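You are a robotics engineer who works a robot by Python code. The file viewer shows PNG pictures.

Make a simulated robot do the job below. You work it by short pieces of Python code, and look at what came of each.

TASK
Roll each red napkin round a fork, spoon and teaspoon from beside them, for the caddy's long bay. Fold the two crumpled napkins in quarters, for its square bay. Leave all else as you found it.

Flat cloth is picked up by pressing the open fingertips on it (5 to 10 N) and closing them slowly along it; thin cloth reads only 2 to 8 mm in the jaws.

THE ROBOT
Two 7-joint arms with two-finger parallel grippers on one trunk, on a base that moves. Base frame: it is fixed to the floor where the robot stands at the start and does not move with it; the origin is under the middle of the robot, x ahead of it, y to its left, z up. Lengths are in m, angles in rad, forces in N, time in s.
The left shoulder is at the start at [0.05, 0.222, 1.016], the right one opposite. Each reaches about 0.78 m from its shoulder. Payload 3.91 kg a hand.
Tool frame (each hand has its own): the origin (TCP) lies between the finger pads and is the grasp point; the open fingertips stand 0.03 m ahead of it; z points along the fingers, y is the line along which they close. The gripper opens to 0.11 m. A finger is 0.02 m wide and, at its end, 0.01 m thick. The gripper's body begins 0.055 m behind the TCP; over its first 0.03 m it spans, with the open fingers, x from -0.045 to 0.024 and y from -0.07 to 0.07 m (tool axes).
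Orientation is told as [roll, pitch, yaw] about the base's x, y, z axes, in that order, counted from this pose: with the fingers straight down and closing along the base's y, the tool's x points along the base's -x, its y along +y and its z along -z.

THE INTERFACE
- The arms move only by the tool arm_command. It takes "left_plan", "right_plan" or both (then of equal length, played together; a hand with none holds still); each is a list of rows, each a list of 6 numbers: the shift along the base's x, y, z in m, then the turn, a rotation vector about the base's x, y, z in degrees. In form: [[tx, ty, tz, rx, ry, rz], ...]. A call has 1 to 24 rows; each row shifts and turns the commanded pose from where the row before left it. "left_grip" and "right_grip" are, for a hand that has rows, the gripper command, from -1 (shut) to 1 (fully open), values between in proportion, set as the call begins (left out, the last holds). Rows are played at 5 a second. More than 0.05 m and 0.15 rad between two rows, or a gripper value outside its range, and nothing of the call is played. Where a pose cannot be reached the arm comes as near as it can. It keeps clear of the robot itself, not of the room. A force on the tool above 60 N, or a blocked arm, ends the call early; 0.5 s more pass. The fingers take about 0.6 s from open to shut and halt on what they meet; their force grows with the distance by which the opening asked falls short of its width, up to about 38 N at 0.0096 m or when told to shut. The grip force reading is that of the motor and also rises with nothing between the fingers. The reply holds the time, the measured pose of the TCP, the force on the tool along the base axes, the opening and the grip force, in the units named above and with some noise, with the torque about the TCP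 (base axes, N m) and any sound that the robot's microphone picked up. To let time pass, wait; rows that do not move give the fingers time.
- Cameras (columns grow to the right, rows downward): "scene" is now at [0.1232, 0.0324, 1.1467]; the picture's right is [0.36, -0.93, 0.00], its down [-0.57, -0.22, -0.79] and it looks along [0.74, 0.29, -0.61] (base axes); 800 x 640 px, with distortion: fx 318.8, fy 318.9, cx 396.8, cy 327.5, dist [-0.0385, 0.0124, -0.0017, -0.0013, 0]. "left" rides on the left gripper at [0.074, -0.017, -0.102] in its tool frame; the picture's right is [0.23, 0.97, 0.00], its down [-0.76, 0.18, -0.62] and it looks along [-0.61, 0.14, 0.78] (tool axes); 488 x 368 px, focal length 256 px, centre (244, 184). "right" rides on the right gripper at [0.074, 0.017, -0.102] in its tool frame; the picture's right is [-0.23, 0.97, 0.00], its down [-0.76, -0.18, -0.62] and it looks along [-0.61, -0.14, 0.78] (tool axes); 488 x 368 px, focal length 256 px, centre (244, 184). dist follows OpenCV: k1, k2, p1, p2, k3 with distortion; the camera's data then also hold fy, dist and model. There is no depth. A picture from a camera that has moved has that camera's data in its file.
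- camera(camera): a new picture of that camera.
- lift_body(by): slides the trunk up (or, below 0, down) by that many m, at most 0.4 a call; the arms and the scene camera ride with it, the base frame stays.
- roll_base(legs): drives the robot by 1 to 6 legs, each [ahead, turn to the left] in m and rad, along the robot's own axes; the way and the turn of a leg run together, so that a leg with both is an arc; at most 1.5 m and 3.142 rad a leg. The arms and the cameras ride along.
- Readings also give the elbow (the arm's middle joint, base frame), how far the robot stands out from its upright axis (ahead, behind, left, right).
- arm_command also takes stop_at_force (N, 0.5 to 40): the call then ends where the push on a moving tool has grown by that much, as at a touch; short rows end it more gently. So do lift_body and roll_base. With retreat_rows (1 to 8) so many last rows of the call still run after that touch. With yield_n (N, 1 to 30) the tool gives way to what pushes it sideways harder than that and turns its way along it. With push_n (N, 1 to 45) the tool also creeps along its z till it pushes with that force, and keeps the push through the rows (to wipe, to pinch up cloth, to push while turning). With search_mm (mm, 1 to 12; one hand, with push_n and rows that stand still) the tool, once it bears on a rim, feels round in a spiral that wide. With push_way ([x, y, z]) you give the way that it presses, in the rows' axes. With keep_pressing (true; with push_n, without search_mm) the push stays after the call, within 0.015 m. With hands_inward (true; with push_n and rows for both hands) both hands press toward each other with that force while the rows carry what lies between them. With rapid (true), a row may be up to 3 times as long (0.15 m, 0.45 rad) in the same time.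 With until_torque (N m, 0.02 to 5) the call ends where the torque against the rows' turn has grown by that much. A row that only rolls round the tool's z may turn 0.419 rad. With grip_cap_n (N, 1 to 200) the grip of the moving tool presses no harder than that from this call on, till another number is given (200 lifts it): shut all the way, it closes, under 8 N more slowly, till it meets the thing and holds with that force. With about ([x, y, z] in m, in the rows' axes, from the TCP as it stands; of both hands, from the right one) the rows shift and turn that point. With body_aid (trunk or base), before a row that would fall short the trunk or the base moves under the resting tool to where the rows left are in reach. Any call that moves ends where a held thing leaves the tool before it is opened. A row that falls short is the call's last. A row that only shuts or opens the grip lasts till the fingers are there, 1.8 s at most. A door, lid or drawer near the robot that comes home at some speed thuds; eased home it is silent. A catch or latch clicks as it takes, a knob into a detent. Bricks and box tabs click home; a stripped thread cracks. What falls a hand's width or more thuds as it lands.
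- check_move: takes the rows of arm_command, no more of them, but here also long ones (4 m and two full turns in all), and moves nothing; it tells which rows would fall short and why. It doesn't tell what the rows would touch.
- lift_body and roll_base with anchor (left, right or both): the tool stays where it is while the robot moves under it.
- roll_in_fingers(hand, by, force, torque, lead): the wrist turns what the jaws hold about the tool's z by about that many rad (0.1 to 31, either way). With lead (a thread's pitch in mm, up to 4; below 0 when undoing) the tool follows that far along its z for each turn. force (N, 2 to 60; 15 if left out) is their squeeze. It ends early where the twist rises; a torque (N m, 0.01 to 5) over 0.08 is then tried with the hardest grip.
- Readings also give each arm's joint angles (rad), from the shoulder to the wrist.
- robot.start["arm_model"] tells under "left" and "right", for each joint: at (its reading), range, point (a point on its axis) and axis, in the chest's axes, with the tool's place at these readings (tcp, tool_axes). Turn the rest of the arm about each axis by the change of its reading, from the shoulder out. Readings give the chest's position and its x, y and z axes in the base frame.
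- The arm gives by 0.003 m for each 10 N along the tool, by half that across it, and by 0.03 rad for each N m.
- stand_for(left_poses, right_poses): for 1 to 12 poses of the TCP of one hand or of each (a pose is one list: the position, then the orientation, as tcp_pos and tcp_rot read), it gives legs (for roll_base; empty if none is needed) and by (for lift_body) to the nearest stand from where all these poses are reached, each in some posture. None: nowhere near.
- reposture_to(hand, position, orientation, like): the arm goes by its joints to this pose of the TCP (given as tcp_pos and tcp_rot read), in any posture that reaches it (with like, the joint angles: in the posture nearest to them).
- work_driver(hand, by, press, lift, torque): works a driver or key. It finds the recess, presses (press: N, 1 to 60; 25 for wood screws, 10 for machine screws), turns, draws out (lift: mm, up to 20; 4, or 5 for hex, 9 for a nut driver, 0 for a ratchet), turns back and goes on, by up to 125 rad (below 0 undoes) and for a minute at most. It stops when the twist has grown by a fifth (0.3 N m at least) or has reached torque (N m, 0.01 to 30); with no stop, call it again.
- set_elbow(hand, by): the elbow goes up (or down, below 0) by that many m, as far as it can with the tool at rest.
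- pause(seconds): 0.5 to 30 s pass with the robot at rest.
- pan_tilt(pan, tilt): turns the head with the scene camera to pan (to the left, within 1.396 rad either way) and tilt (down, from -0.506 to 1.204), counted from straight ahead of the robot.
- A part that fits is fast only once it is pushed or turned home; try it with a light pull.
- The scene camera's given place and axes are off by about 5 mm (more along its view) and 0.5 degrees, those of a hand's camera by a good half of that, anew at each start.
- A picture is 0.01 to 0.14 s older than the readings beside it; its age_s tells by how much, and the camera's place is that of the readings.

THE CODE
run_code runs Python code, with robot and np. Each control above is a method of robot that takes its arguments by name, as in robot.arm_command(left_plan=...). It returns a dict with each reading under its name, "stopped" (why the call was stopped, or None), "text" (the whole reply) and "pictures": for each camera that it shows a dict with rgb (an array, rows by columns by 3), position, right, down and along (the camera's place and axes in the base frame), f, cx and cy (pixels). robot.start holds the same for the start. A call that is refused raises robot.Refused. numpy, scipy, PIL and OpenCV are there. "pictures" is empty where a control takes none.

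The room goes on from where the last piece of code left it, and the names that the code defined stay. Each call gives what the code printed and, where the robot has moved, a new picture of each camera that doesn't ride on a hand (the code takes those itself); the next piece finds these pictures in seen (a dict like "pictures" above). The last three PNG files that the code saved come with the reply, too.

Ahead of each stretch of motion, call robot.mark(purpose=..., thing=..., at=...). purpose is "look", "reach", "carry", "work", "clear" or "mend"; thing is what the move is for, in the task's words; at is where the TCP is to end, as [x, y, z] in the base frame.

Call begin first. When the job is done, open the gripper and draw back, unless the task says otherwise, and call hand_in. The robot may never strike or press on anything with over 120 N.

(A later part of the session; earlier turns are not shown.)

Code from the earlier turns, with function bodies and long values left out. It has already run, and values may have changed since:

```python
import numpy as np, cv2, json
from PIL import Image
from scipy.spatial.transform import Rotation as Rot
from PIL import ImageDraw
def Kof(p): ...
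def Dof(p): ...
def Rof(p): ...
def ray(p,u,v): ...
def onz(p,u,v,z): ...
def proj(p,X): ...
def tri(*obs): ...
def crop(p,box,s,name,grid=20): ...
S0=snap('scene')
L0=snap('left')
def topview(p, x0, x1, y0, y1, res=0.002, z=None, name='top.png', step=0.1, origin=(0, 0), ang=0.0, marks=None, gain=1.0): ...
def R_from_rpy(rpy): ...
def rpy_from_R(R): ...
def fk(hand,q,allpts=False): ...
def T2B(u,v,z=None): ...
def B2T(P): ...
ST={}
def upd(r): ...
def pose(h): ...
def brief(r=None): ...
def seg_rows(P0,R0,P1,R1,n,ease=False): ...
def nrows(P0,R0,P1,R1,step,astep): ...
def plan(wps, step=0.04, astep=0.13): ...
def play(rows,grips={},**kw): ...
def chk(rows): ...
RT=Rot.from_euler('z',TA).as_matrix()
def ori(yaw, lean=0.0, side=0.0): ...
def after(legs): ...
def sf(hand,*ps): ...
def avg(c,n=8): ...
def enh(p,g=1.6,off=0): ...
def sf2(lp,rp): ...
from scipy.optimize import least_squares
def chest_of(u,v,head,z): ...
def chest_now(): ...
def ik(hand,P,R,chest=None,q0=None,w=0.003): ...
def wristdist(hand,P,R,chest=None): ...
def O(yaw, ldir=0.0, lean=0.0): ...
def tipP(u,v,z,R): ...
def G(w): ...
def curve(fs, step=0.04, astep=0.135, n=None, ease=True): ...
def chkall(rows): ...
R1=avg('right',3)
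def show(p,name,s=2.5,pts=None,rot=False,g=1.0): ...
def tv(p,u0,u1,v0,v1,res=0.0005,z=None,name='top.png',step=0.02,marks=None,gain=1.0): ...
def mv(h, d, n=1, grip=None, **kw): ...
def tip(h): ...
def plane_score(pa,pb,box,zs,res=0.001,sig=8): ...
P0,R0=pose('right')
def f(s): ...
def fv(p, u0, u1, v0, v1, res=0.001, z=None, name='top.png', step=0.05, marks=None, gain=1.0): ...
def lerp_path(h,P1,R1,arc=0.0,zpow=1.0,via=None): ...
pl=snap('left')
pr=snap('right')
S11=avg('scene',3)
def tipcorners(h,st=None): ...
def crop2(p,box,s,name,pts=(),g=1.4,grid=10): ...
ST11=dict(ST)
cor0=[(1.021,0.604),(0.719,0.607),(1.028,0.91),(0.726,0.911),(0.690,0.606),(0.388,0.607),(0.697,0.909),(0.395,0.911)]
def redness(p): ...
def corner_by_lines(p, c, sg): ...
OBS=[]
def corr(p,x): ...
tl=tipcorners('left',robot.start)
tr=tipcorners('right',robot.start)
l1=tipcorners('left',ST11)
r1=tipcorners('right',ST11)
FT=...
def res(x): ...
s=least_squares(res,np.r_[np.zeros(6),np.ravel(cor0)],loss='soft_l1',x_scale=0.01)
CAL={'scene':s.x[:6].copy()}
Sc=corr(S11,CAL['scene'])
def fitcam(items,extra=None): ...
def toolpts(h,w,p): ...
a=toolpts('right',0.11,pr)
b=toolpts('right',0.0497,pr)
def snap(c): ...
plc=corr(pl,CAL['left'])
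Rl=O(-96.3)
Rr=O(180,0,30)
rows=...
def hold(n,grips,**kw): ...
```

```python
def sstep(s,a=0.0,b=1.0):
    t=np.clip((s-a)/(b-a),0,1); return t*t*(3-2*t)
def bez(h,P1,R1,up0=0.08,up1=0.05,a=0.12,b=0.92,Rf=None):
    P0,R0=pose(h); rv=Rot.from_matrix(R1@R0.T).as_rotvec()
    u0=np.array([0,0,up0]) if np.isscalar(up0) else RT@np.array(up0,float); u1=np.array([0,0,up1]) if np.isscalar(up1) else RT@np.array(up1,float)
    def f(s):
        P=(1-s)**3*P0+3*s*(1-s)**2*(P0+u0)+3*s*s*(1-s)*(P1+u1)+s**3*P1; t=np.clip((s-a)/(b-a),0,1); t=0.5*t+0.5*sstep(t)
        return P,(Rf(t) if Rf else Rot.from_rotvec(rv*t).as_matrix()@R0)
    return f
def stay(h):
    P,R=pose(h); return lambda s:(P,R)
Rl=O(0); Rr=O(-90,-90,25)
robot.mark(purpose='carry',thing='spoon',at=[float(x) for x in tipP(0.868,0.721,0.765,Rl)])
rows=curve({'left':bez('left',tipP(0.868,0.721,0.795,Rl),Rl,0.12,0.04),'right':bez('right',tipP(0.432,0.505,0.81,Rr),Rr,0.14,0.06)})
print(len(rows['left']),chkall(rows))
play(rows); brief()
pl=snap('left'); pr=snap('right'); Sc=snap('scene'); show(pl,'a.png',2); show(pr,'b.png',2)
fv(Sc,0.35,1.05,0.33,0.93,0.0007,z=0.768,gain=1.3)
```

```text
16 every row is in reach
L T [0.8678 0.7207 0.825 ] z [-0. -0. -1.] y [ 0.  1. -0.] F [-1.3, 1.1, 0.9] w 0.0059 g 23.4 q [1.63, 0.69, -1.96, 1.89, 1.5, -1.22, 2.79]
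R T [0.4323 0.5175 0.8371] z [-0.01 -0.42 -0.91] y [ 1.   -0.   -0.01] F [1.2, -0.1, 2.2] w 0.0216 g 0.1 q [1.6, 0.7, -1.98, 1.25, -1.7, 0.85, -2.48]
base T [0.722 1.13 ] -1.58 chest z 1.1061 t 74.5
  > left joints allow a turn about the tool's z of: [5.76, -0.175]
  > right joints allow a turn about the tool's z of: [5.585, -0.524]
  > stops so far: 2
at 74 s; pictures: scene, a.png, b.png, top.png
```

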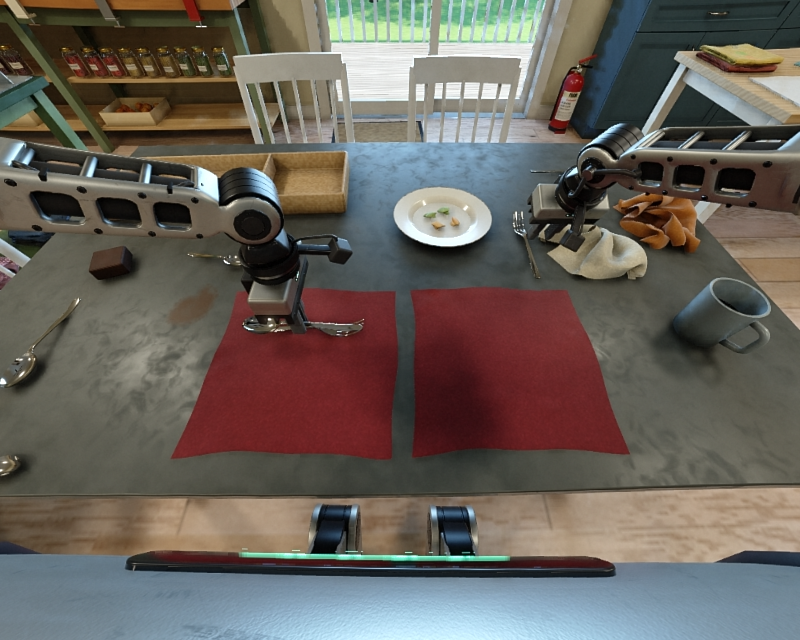

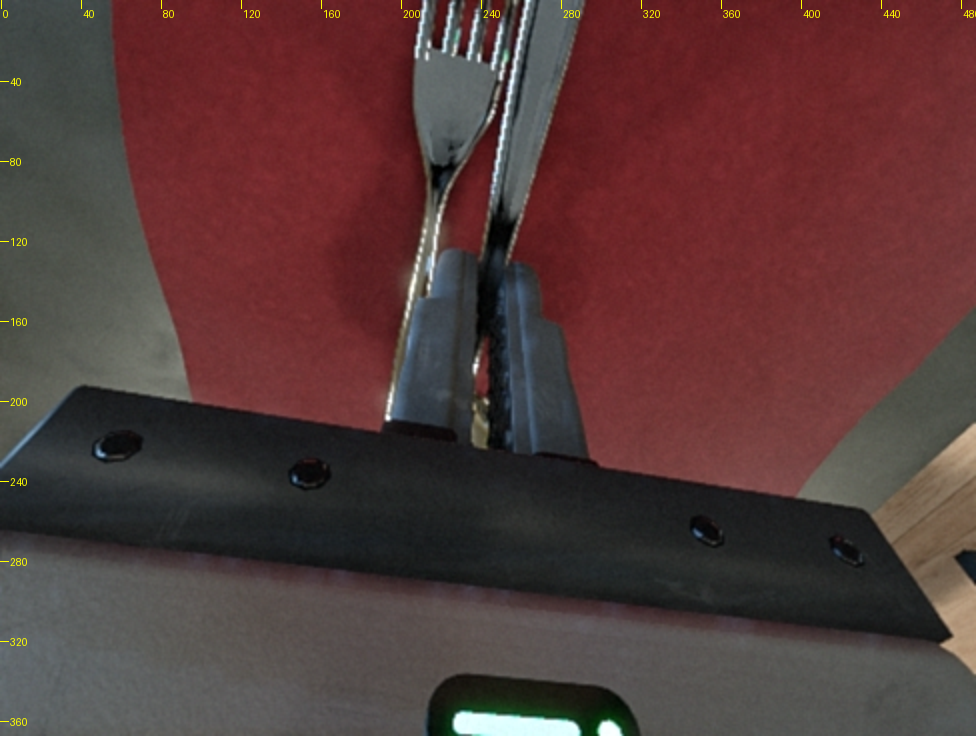

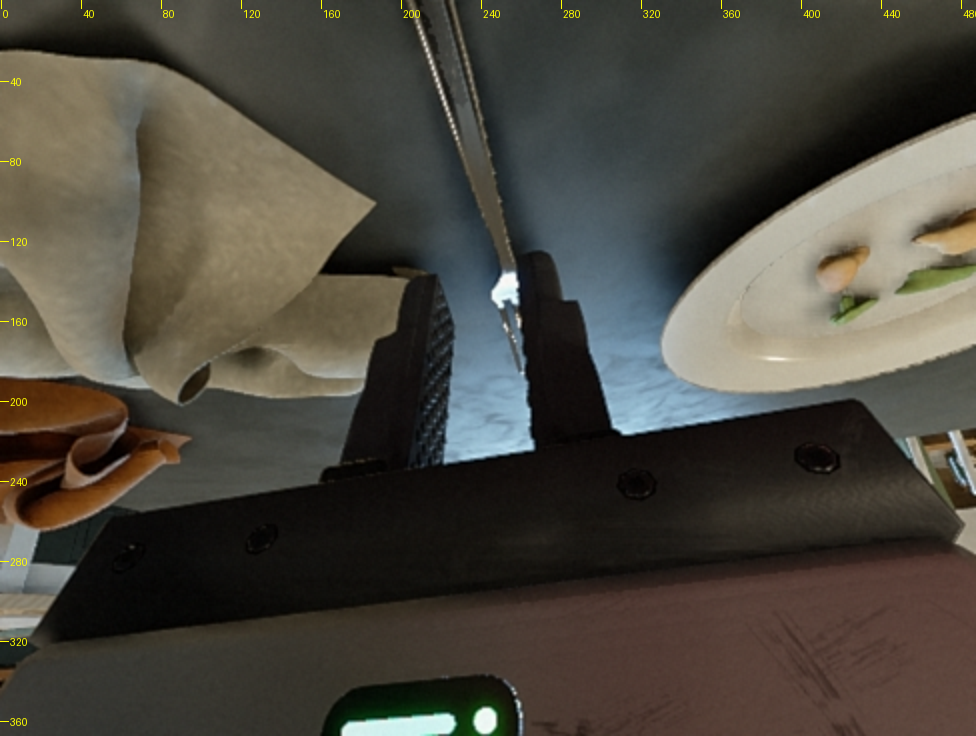

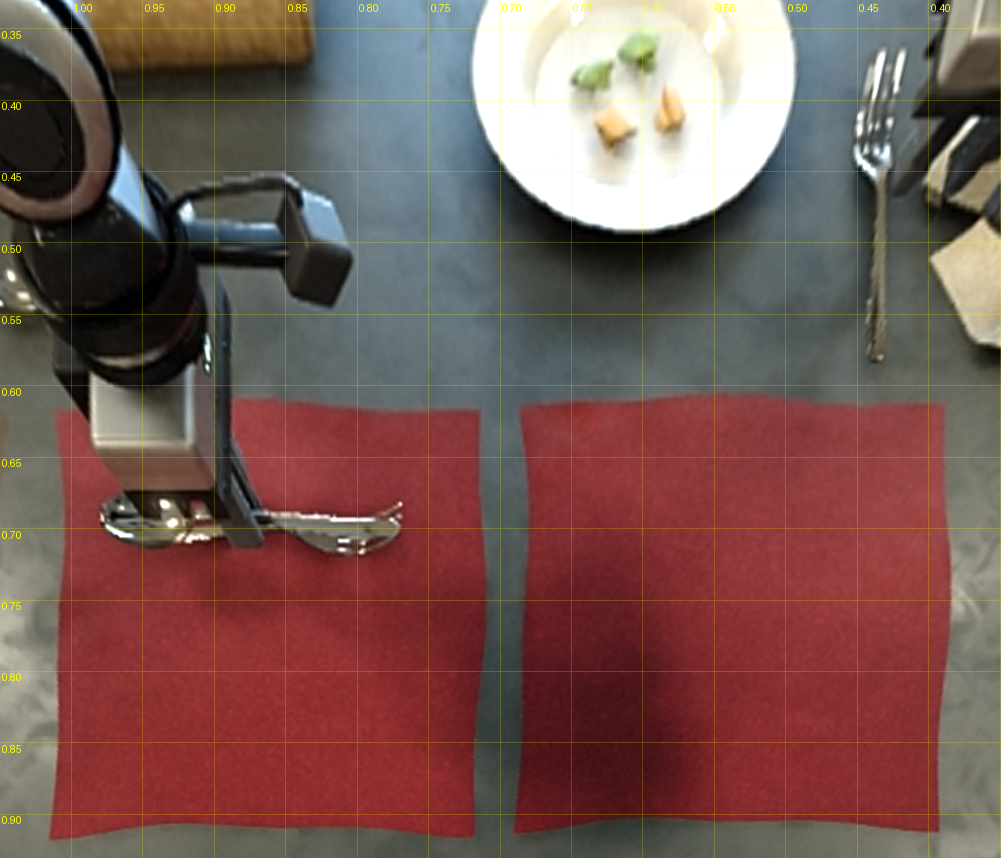

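```python
print('fork2',[B2T(onz(pl,*uv,z)).round(4) for uv,z in [((217,92),0.776),((228,32),0.765),((199,200),0.772)]])
print('fork1',[B2T(onz(pr,*uv,z)).round(4) for uv,z in [((252,132),0.774),((216,3),0.766)]])
print('fork1 scene',[B2T(onz(Sc,*uv,z)).round(4) for uv,z in [((524.5,239),0.774),((537.5,278),0.763)]])
print('white corner',[B2T(onz(pr,188,101,z)).round(3) for z in (0.76,0.77,0.78)],[B2T(onz(Sc,548,254,z)).round(3) for z in (0.76,0.77,0.78)])
fv(pr,0.33,0.53,0.38,0.6,0.0004,z=0.77,step=0.02,gain=1.3)
```

```text
fork2 [array([0.8476, 0.7016, 0.776 ]), array([0.818 , 0.7019, 0.765 ]), array([0.9381, 0.7013, 0.772 ])]
fork1 [array([0.4363, 0.4687, 0.774 ]), array([0.4363, 0.5594, 0.766 ])]
fork1 scene [array([0.4391, 0.4739, 0.774 ]), array([0.4342, 0.5776, 0.763 ])]
white corner [array([0.397, 0.5  , 0.76 ]), array([0.401, 0.509, 0.77 ]), array([0.405, 0.518, 0.78 ])] [array([0.392, 0.505, 0.76 ]), array([0.399, 0.516, 0.77 ]), array([0.406, 0.527, 0.78 ])]
at 74 s; pictures: top.png
```

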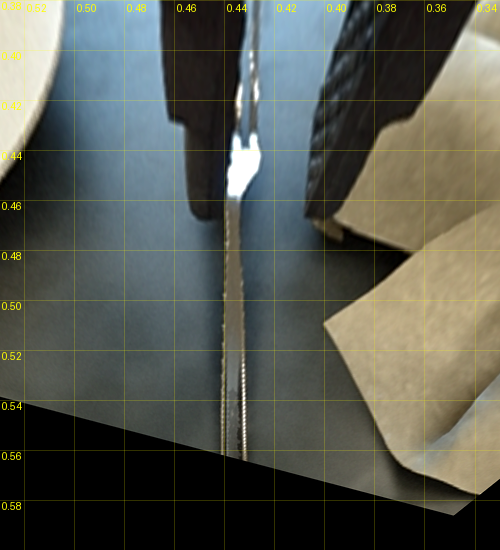

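```python
Rl=O(0); Rr=O(-90,-90,25)
robot.mark(purpose='carry',thing='spoon',at=[float(x) for x in tipP(0.868,0.7235,0.7655,Rl)])
rows=plan({'left':[(tipP(0.868,0.7235,0.778,Rl),Rl),(tipP(0.868,0.7235,0.7655,Rl),Rl)],'right':[(tipP(0.436,0.487,0.785,Rr),Rr),(tipP(0.436,0.483,0.7655,Rr),Rr)]},step=[0.018,0.008])
play(rows); print(tip('left'),tip('right'))
hold(2,{'right':-1,'left':G(0.014)},grip_cap_n=25); brief()
show(snap('left'),'a.png',2); show(snap('right'),'b.png',2)
```

```text
[0.86820376 0.72322685 0.7653003 ] [0.43670138 0.48315766 0.76563217]
L T [0.8683 0.7231 0.7963] z [-0.  0. -1.] y [0. 1. 0.] F [-0.6, -1.8, -1.0] w 0.0139 g 0.1 q [1.57, 0.67, -1.98, 1.86, 1.45, -1.18, 2.79]
R T [0.4357 0.4958 0.7927] z [ 0.01 -0.42 -0.91] y [1. 0. 0.] F [0.3, 0.8, 1.7] w 0.0066 g 34.3 q [1.48, 0.58, -1.95, 1.03, -1.65, 0.77, -2.6]
base T [0.722 1.13 ] -1.58 chest z 1.1061 t 77.0
  > left_mean force: [-0.5, -1.71, -1.24]
  > right_mean force: [-0.04, 0.8, 1.68]
  > left joints allow a turn about the tool's z of: [5.76, -0.175]
  > right joints allow a turn about the tool's z of: [5.585, -0.349]
  > stops so far: 2
at 77 s; pictures: scene, a.png, b.png
```

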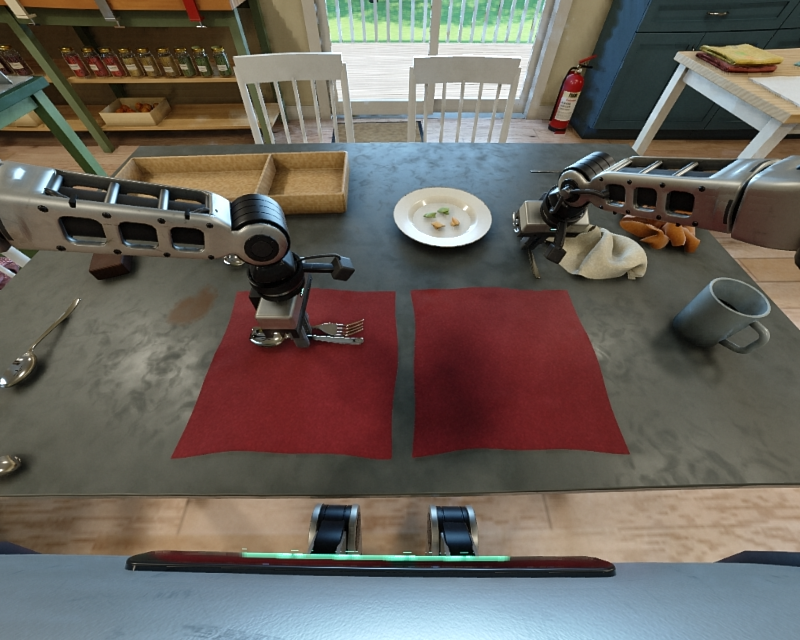

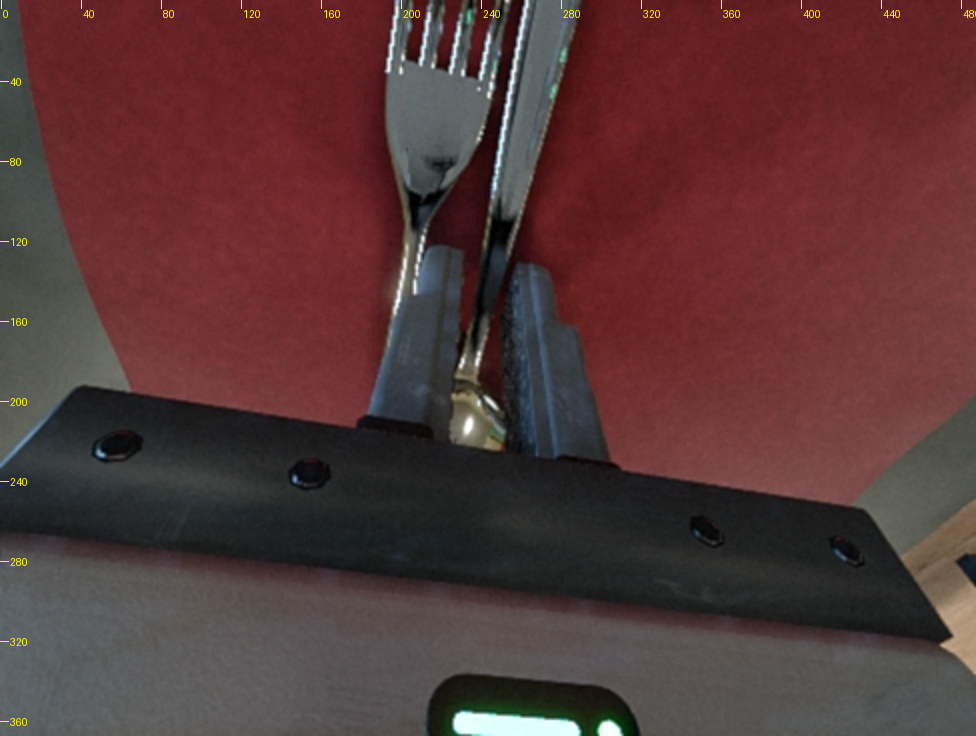

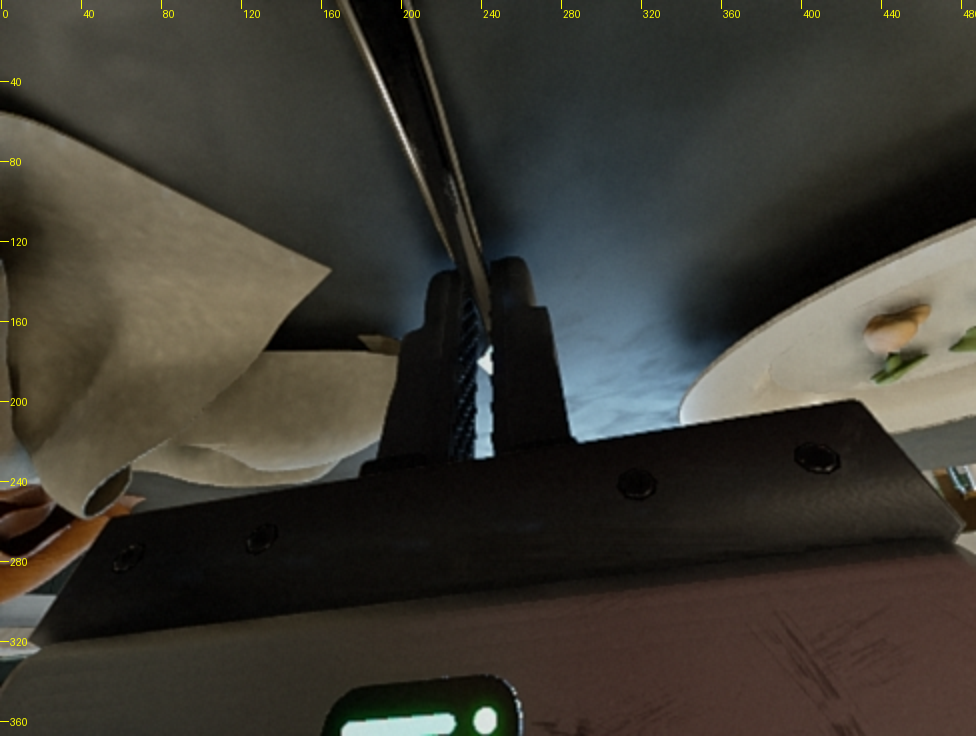

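```python
S11c=corr(S11,CAL['scene'])
a=B2T(onz(S11c,187.5,254,0.763)); b=B2T(onz(S11c,221,258,0.769)); c=B2T(onz(S11c,244.5,262,0.767)); print(a,b,c)
d=(a-c)[:2]; ang=float(np.degrees(np.arctan2(d[1],d[0]))); d/=np.linalg.norm(d); g=(a[:2]+c[:2])/2+0.004*d; print(ang,g)
Rl=O(-180+ang,ang,25); Rr=O(180,180,25)
robot.mark(purpose='reach',thing='teaspoon',at=[float(x) for x in tipP(*g,0.765,Rl)])
rows=curve({'left':bez('left',tipP(g[0],g[1]+0.003,0.80,Rl),Rl,0.15,0.08,a=0.08,b=0.95,Rf=lambda t:O((-180+ang)*t,ang,25*t)),
            'right':bez('right',tipP(0.546,0.697,0.79,Rr),Rr,0.17,0.07,a=0.25,b=0.95)},astep=0.147)
print(len(rows['left']),chkall(rows), wristdist('left',tipP(*g,0.765,Rl),Rl))
```

```text
[1.1505786  0.50885288 0.763     ] [1.07003538 0.5280859  0.769     ] [1.01938038 0.53793083 0.767     ]
-12.49666845864991 [1.08888473 0.52252632]
26 every row is in reach 0.5563605596637938
at 77 s; pictures: scene
```

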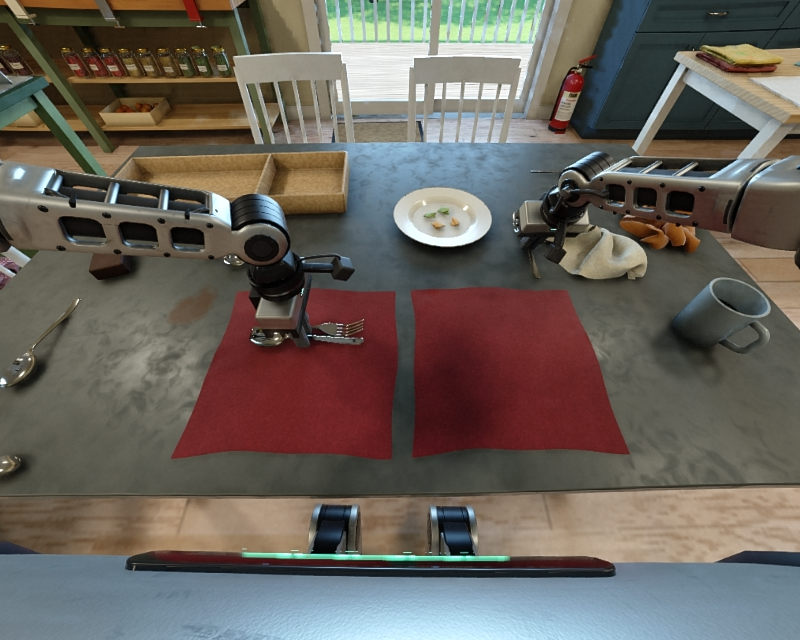

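```python
play(rows); brief()
pl=snap('left'); pr=snap('right'); Sc=snap('scene'); show(pl,'a.png',2,pts=[(*g,0.768)])
fv(pl,0.98,1.2,0.45,0.6,0.0003,z=0.767,step=0.02,gain=1.3,name='b.png')
fv(Sc,0.35,1.05,0.55,0.93,0.0006,z=0.768,gain=1.3)
```

```text
L T [1.0762 0.5294 0.8268] z [ 0.41 -0.09 -0.91] y [-0.21 -0.98  0.  ] F [1.9, 1.1, 0.0] w 0.0139 g 0.1 q [1.58, 0.51, -2.07, 0.9, 1.45, -1.28, -1.3]
R T [0.559  0.6975 0.8172] z [-0.42 -0.   -0.91] y [-0. -1.  0.] F [0.3, -1.2, 0.4] w 0.0065 g 34.2 q [1.59, 0.4, -1.98, 1.65, -1.73, 1.58, -0.3]
base T [0.722 1.13 ] -1.58 chest z 1.1057 t 83.1
  > left joints allow a turn about the tool's z of: [1.571, -4.363]
  > right joints allow a turn about the tool's z of: [3.316, -2.618]
  > stops so far: 2
at 83 s; pictures: scene, a.png, b.png, top.png
```

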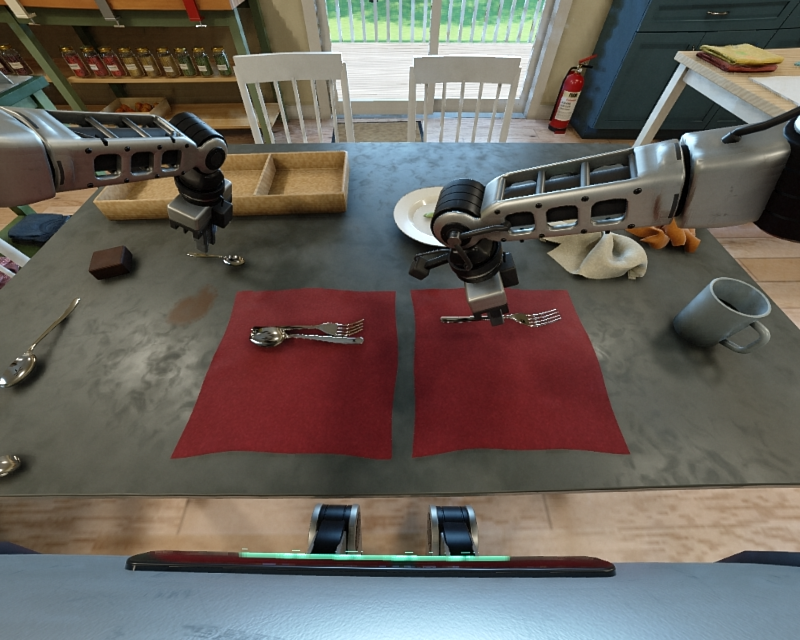

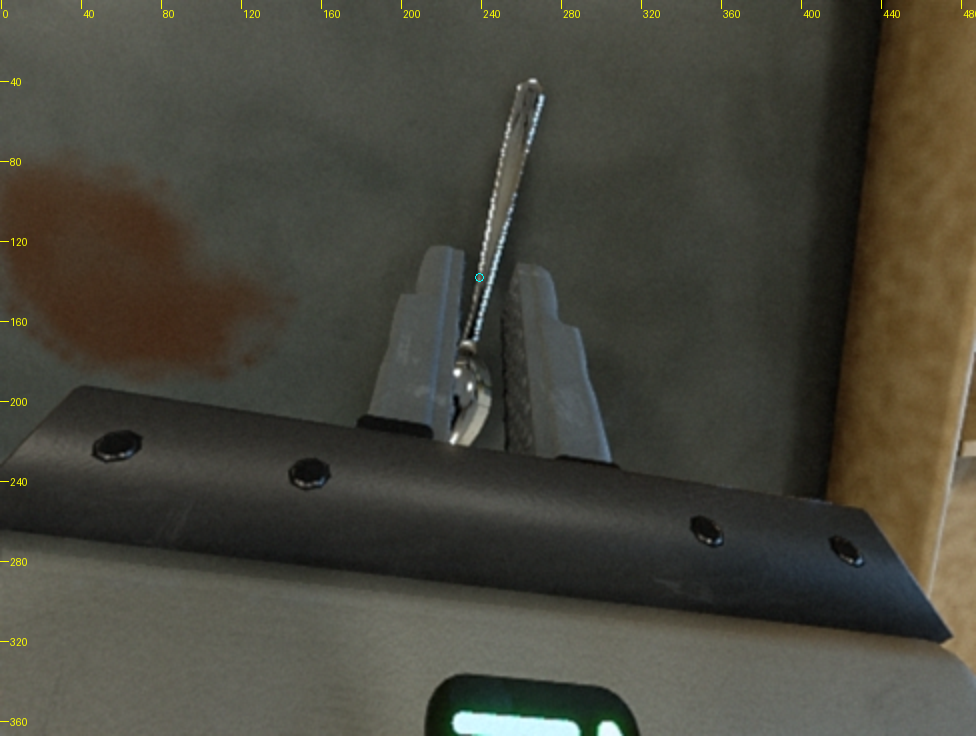

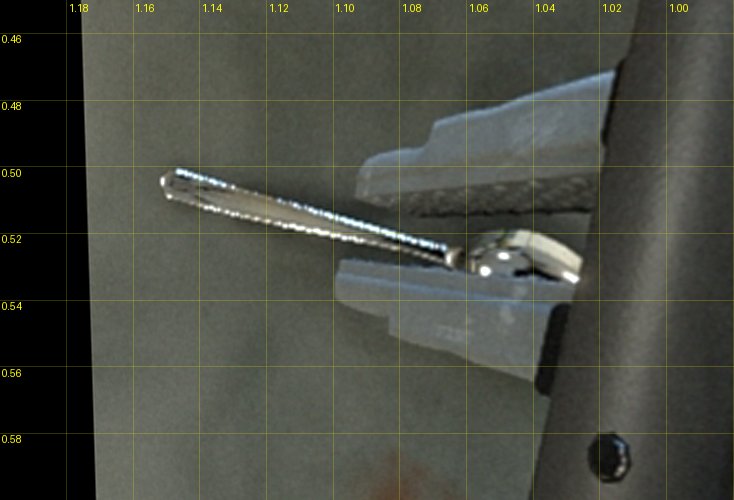

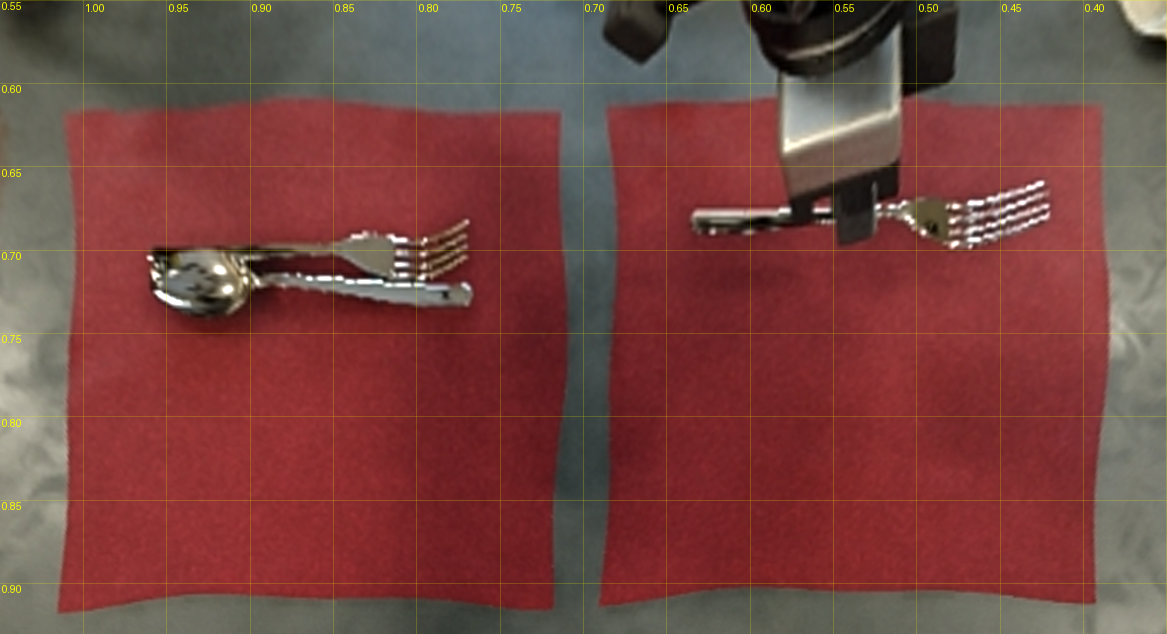

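```python
ang=-14.3; g=np.array([1.090,0.520])
Rl=O(-180+ang,ang,25); Rr=O(180,180,25)
rows=plan({'left':[(tipP(*g,0.78,Rl),Rl),(tipP(*g,0.7652,Rl),Rl)],'right':[(tipP(0.546,0.698,0.778,Rr),Rr),(tipP(0.546,0.698,0.769,Rr),Rr)]},step=[0.01,0.008])
play(rows,{'left':G(0.028)}); print(tip('left'),tip('right'))
hold(2,{'left':-1,'right':G(0.02)},grip_cap_n=25); brief()
show(snap('left'),'a.png',2)
```

```text
[1.08968567 0.51917442 0.76529395] [0.54613313 0.69746677 0.76916934]
L T [1.0781 0.5228 0.7926] z [ 0.41 -0.11 -0.91] y [-0.25 -0.97  0.  ] F [2.7, 0.5, -2.1] w 0.0046 g 23.7 q [1.49, 0.47, -2.05, 0.79, 1.43, -1.21, -1.36]
R T [0.5587 0.6973 0.7964] z [-0.42  0.01 -0.91] y [-0.   -1.   -0.01] F [1.0, 0.0, 1.5] w 0.0195 g 0.0 q [1.55, 0.39, -2.0, 1.62, -1.75, 1.55, -0.31]
base T [0.722 1.13 ] -1.58 chest z 1.1057 t 86.1
  > left_mean force: [2.63, 0.31, -1.88]
  > right_mean force: [0.81, -0.06, 1.51]
  > left joints allow a turn about the tool's z of: [1.571, -4.363]
  > right joints allow a turn about the tool's z of: [3.316, -2.618]
  > stops so far: 2
at 86 s; pictures: scene, a.png
```

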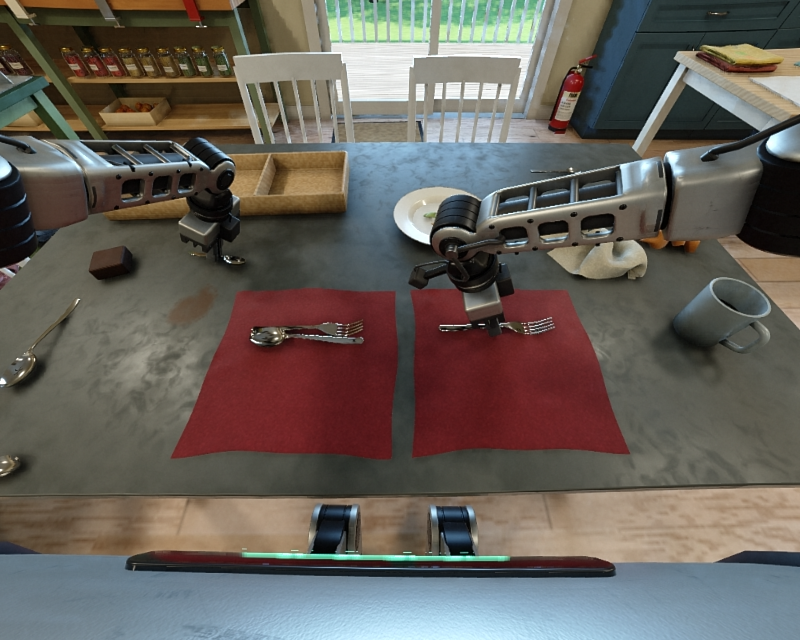

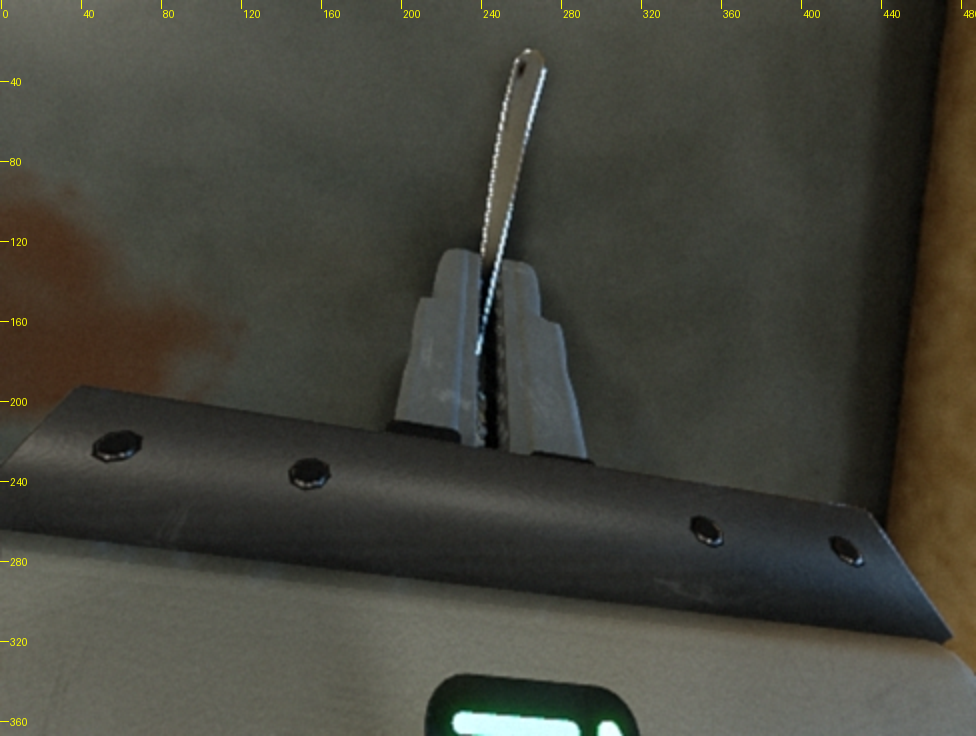

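```python
Rl=O(180,0,25); Rr=O(180)
robot.mark(purpose='carry',thing='teaspoon',at=[float(x) for x in tipP(0.846,0.711,0.783,Rl)])
rows=curve({'left':bez('left',tipP(0.846,0.711,0.795,Rl),Rl,0.10,0.07),'right':bez('right',tipP(0.53,0.68,0.84,Rr),Rr,0.06,0.0,a=0.25)})
print(len(rows['left']),chkall(rows))
play(rows); brief()
pl=snap('left'); show(pl,'a.png',2)
fv(pl,0.74,1.0,0.64,0.78,0.0003,z=0.772,step=0.02,gain=1.3,name='b.png')
```

```text
11 every row is in reach
L T [0.8329 0.7109 0.8217] z [ 0.43 -0.   -0.9 ] y [-0. -1.  0.] F [-0.9, 0.9, -0.6] w 0.0046 g 23.5 q [1.64, 0.27, -2.03, 1.64, 1.51, -1.56, -0.19]
R T [0.5301 0.6798 0.8697] z [-0. -0. -1.] y [ 0. -1.  0.] F [-1.6, 2.2, 1.0] w 0.0195 g 0.1 q [1.64, 0.74, -1.82, 1.75, -1.56, 1.37, -0.59]
base T [0.722 1.13 ] -1.58 chest z 1.1058 t 88.8
  > left joints allow a turn about the tool's z of: [2.793, -3.142]
  > right joints allow a turn about the tool's z of: [3.491, -2.269]
  > stops so far: 2
at 89 s; pictures: scene, a.png, b.png
```

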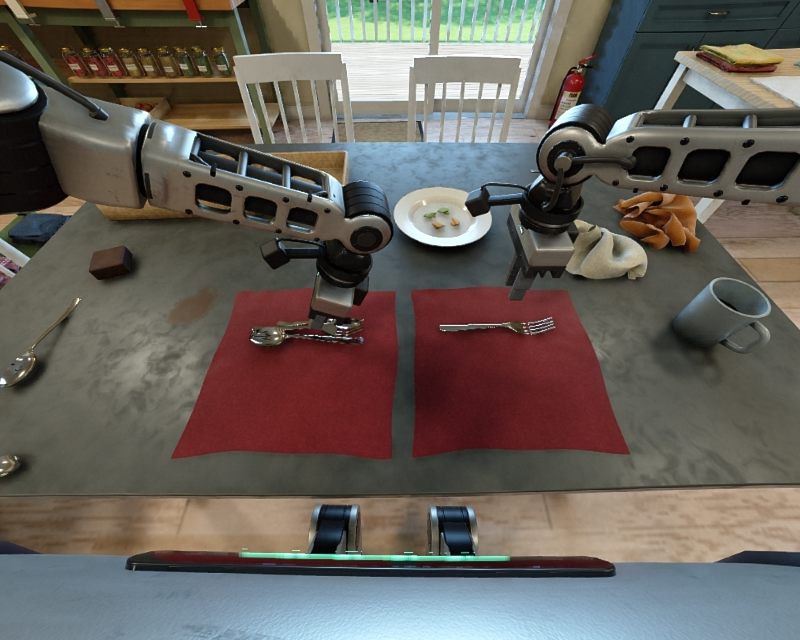

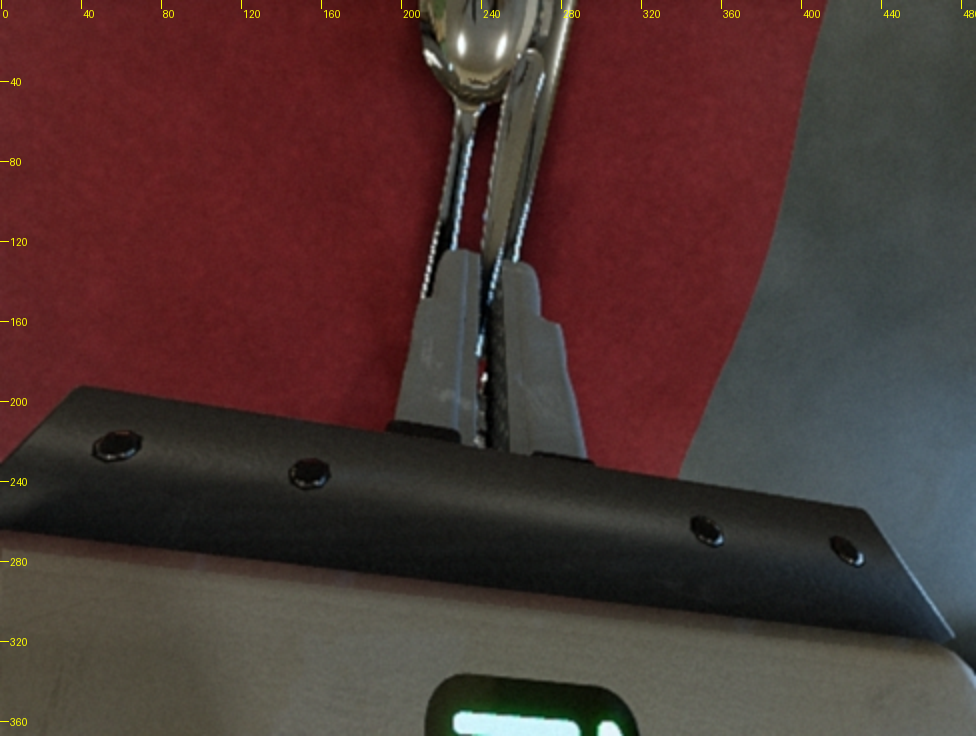

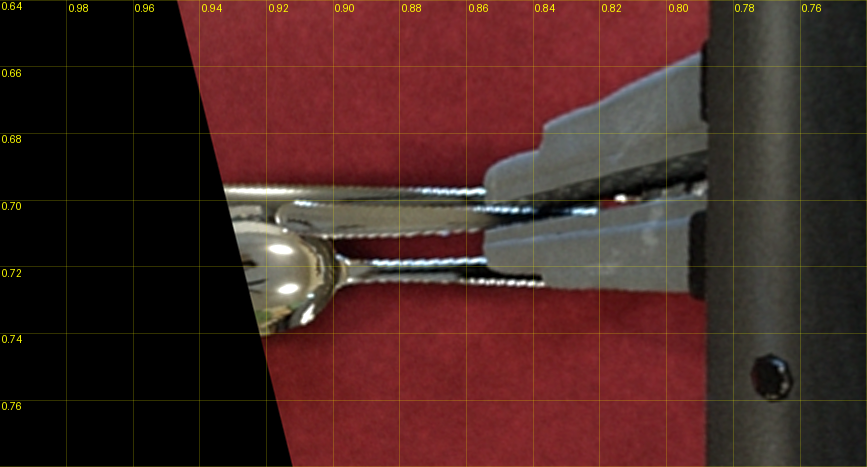

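```python
Rl=O(180,0,25)
play(plan({'left':[(tipP(0.841,0.7105,0.7825,Rl),Rl)]},step=0.007)); hold(2,{'left':G(0.016)}); print(tip('left'),ST['left_ft_force'])
R0_=O(180)
robot.mark(purpose='reach',thing='red napkin',at=[float(x) for x in tipP(0.955,0.63,0.761,R0_)])
rows=curve({'left':bez('left',tipP(0.955,0.63,0.785,R0_),R0_,0.08,0.05,a=0.2),'right':bez('right',tipP(0.775,0.63,0.785,R0_),R0_,0.0,[-0.07,0,0.04])},step=0.035)
print(len(rows['left']),chkall(rows))
play(rows,{'right':G(0.03)}); brief()
pl=snap('left'); pr=snap('right'); Sc=snap('scene'); show(pl,'a.png',2); show(pr,'b.png',2)
fv(Sc,0.68,1.05,0.55,0.93,0.0005,z=0.765,gain=1.3)
```

```text
[0.8412296  0.7111083  0.78266934] [-1.1, -0.1, -1.1]
9 every row is in reach
L T [0.9547 0.63   0.8146] z [ 0. -0. -1.] y [ 0. -1.  0.] F [-0.2, 0.7, 0.7] w 0.0156 g 0.1 q [1.59, 0.73, -1.94, 1.48, 1.62, -1.22, -0.81]
R T [0.7753 0.6301 0.8152] z [ 0.  0. -1.] y [ 0. -1.  0.] F [-2.6, 0.1, 1.2] w 0.0295 g 0.1 q [1.46, -0.1, -1.77, 0.94, -1.55, 1.35, -0.54]
base T [0.722 1.13 ] -1.58 chest z 1.1051 t 92.6
  > left joints allow a turn about the tool's z of: [2.094, -3.84]
  > right joints allow a turn about the tool's z of: [3.491, -2.443]
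  > stops so far: 2
at 93 s; pictures: scene, a.png, b.png, top.png
```

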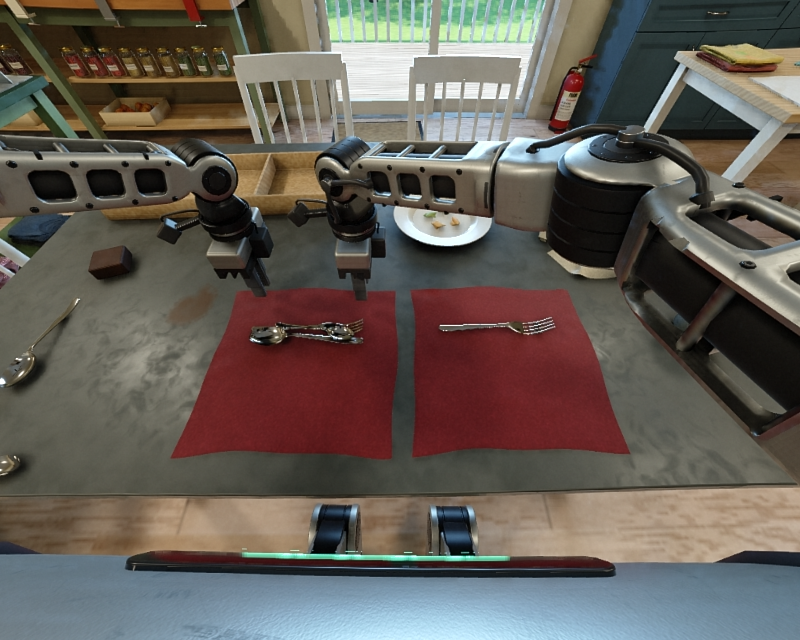

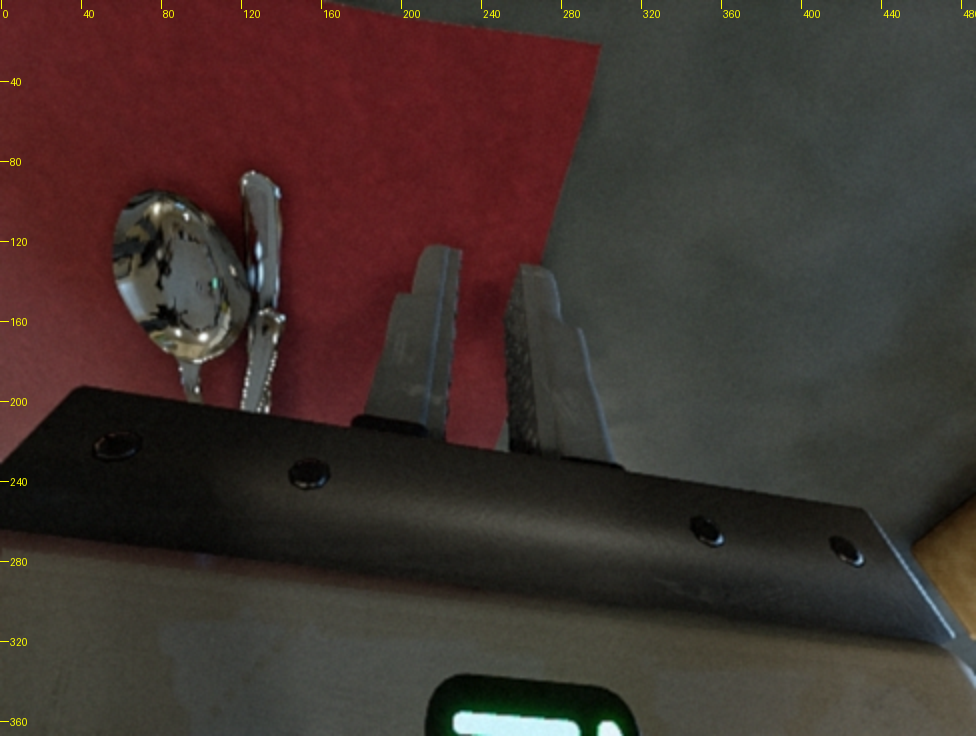

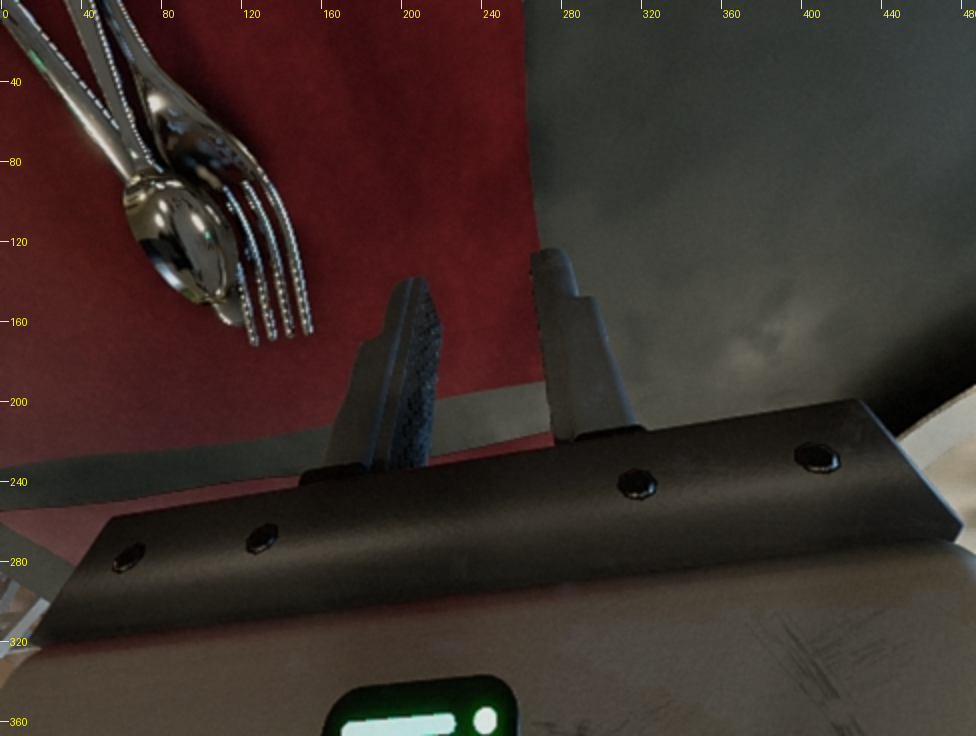

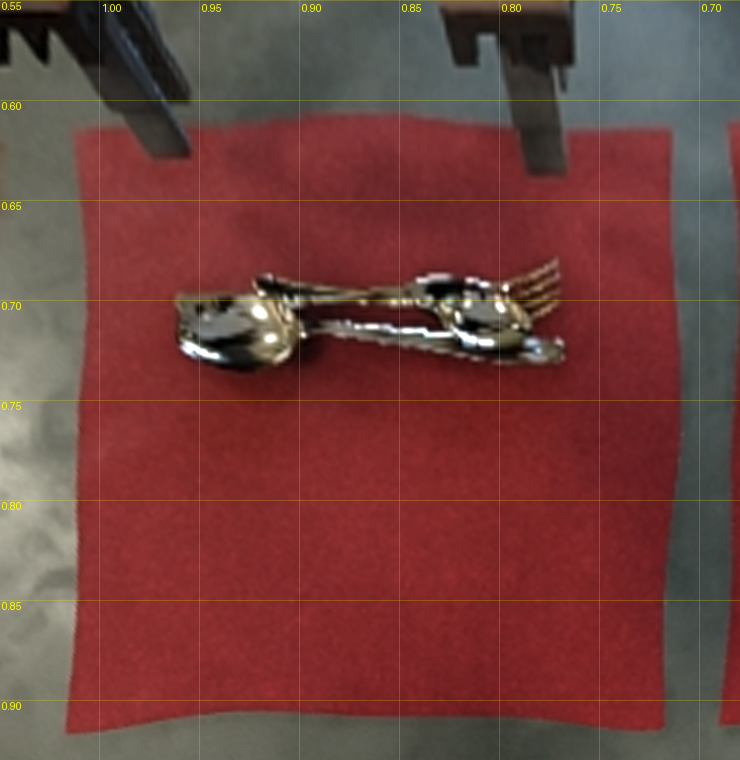

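```python
eL=B2T(onz(pl,271,125,0.761)); eR=B2T(onz(pr,268,120,0.761)); print(eL,eR)
W=0.034
vL=eL[1]+0.007+W/2; vR=eR[1]+0.007+W/2
rows=plan({'left':[(tipP(0.955,vL,0.772,R0_),R0_),(tipP(0.955,vL,0.7625,R0_),R0_)],'right':[(tipP(0.775,vR,0.772,R0_),R0_),(tipP(0.775,vR,0.7625,R0_),R0_)]},step=[0.008,0.005])
play(rows,{'left':G(W),'right':G(W)}); brief()
robot.mark(purpose='work',thing='red napkin',at=[float(x) for x in tipP(0.955,vL,0.761,R0_)])
play({h:[[0.]*6]*3 for h in ('left','right')},push_n=8,keep_pressing=True); brief(); print(tip('left'),tip('right'))
```

```text
[0.95972603 0.60868892 0.761     ] [0.77656958 0.61243728 0.761     ]
L T [0.9549 0.6324 0.7926] z [-0.01 -0.   -1.  ] y [-0.01 -1.    0.  ] F [-0.1, 2.4, 0.6] w 0.0335 g 0.0 q [1.55, 0.73, -1.94, 1.47, 1.6, -1.18, -0.82]
R T [0.7746 0.6362 0.7925] z [ 0.  0. -1.] y [-0. -1.  0.] F [-0.8, -0.6, 2.2] w 0.0335 g 0.1 q [1.42, -0.1, -1.79, 0.95, -1.58, 1.31, -0.52]
base T [0.722 1.13 ] -1.58 chest z 1.1051 t 93.9
  > left joints allow a turn about the tool's z of: [2.094, -3.84]
  > right joints allow a turn about the tool's z of: [3.491, -2.443]
  > stops so far: 2
L T [0.9548 0.6325 0.7903] z [-0.01 -0.   -1.  ] y [-0.01 -1.    0.  ] F [0.8, 3.3, 7.3] w 0.0337 g 0.1 q [1.54, 0.72, -1.94, 1.46, 1.59, -1.17, -0.83]
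R T [0.7745 0.6367 0.7912] z [ 0. -0. -1.] y [-0.01 -1.    0.  ] F [-0.1, 1.1, 7.6] w 0.0335 g 0.0 q [1.41, -0.1, -1.79, 0.95, -1.58, 1.31, -0.52]
base T [0.722 1.13 ] -1.58 chest z 1.1054 t 94.6
  > left_mean force: [0.44, 2.74, 3.96]
  > left_still pressing with: 8
  > right_mean force: [-0.19, 0.64, 3.59]
  > right_still pressing with: 8
  > left joints allow a turn about the tool's z of: [2.094, -3.84]
  > right joints allow a turn about the tool's z of: [3.491, -2.443]
  > stops so far: 2
[0.95466507 0.63233471 0.76030061] [0.77453489 0.63663711 0.76120019]
at 95 s; pictures: scene
```

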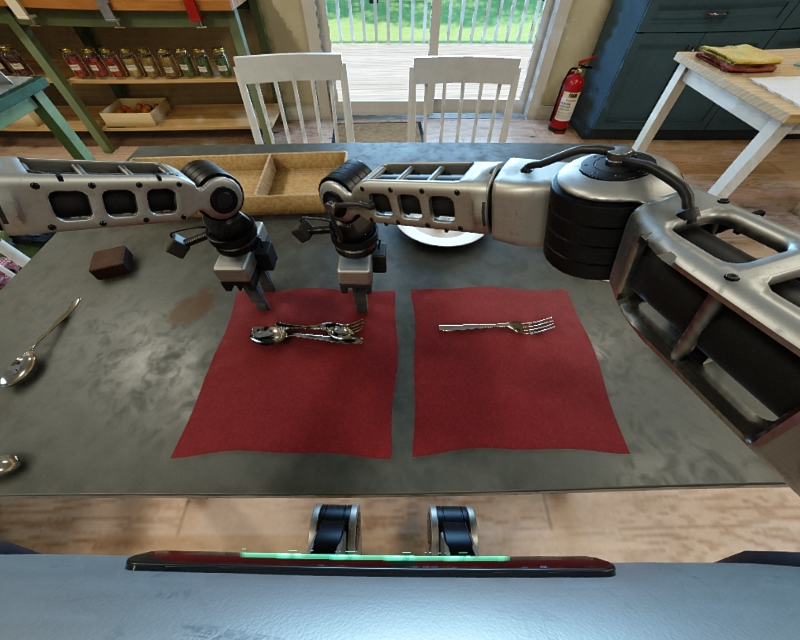

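```python
def pair(name='a.png',s=1.6,g=1.5,rot=True):
    global pl,pr
    pl=snap('left'); pr=snap('right')
    ims=[np.clip(p['rgb'][:270].astype(float)*g,0,255).astype(np.uint8) for p in (pl,pr)]
    im=Image.fromarray(np.hstack(ims)); im=im.resize((int(im.width*s),int(im.height*s)),Image.BICUBIC); d=ImageDraw.Draw(im)
    for k in (0,1):
        for u in range(0,488,40): x=(u+.5+488*k)*s; d.line([(x,0),(x,6)],fill=(255,255,0)); d.text((x+2,6),str(u),fill=(255,255,0))
        for v in range(40,270,40): x=488*k*s; d.line([(x,(v+.5)*s),(x+6,(v+.5)*s)],fill=(255,255,0)); d.text((x+8,(v+.5)*s-5),str(v),fill=(255,255,0))
    im.save(name)
hold(6,{'left':-1,'right':-1},push_n=8,grip_cap_n=20); brief(); print(tip('left'),tip('right'))
pair(); Sc=snap('scene'); crop(enh(Sc,1.4),(150,230,430,470),4,'b.png')
```

```text
L T [0.9546 0.6315 0.7903] z [-0.01 -0.01 -1.  ] y [-0.   -1.    0.01] F [1.2, 2.4, 10.0] w 0.0 g 2.5 q [1.53, 0.72, -1.94, 1.46, 1.58, -1.17, -0.82]
R T [0.7748 0.6364 0.7912] z [ 0.   -0.01 -1.  ] y [-0.01 -1.    0.01] F [-1.8, -2.2, 7.0] w 0.0 g 21.3 q [1.41, -0.09, -1.8, 0.95, -1.58, 1.3, -0.51]
base T [0.722 1.13 ] -1.58 chest z 1.1051 t 100.9
  > left_mean force: [0.22, 1.44, 7.9]
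  > right_mean force: [-1.96, -1.91, 7.99]
  > left joints allow a turn about the tool's z of: [2.094, -3.84]
  > right joints allow a turn about the tool's z of: [3.491, -2.443]
  > stops so far: 2
[0.95445145 0.63120743 0.76030159] [0.77491203 0.63617622 0.76120135]
at 101 s; pictures: scene, a.png, b.png
```

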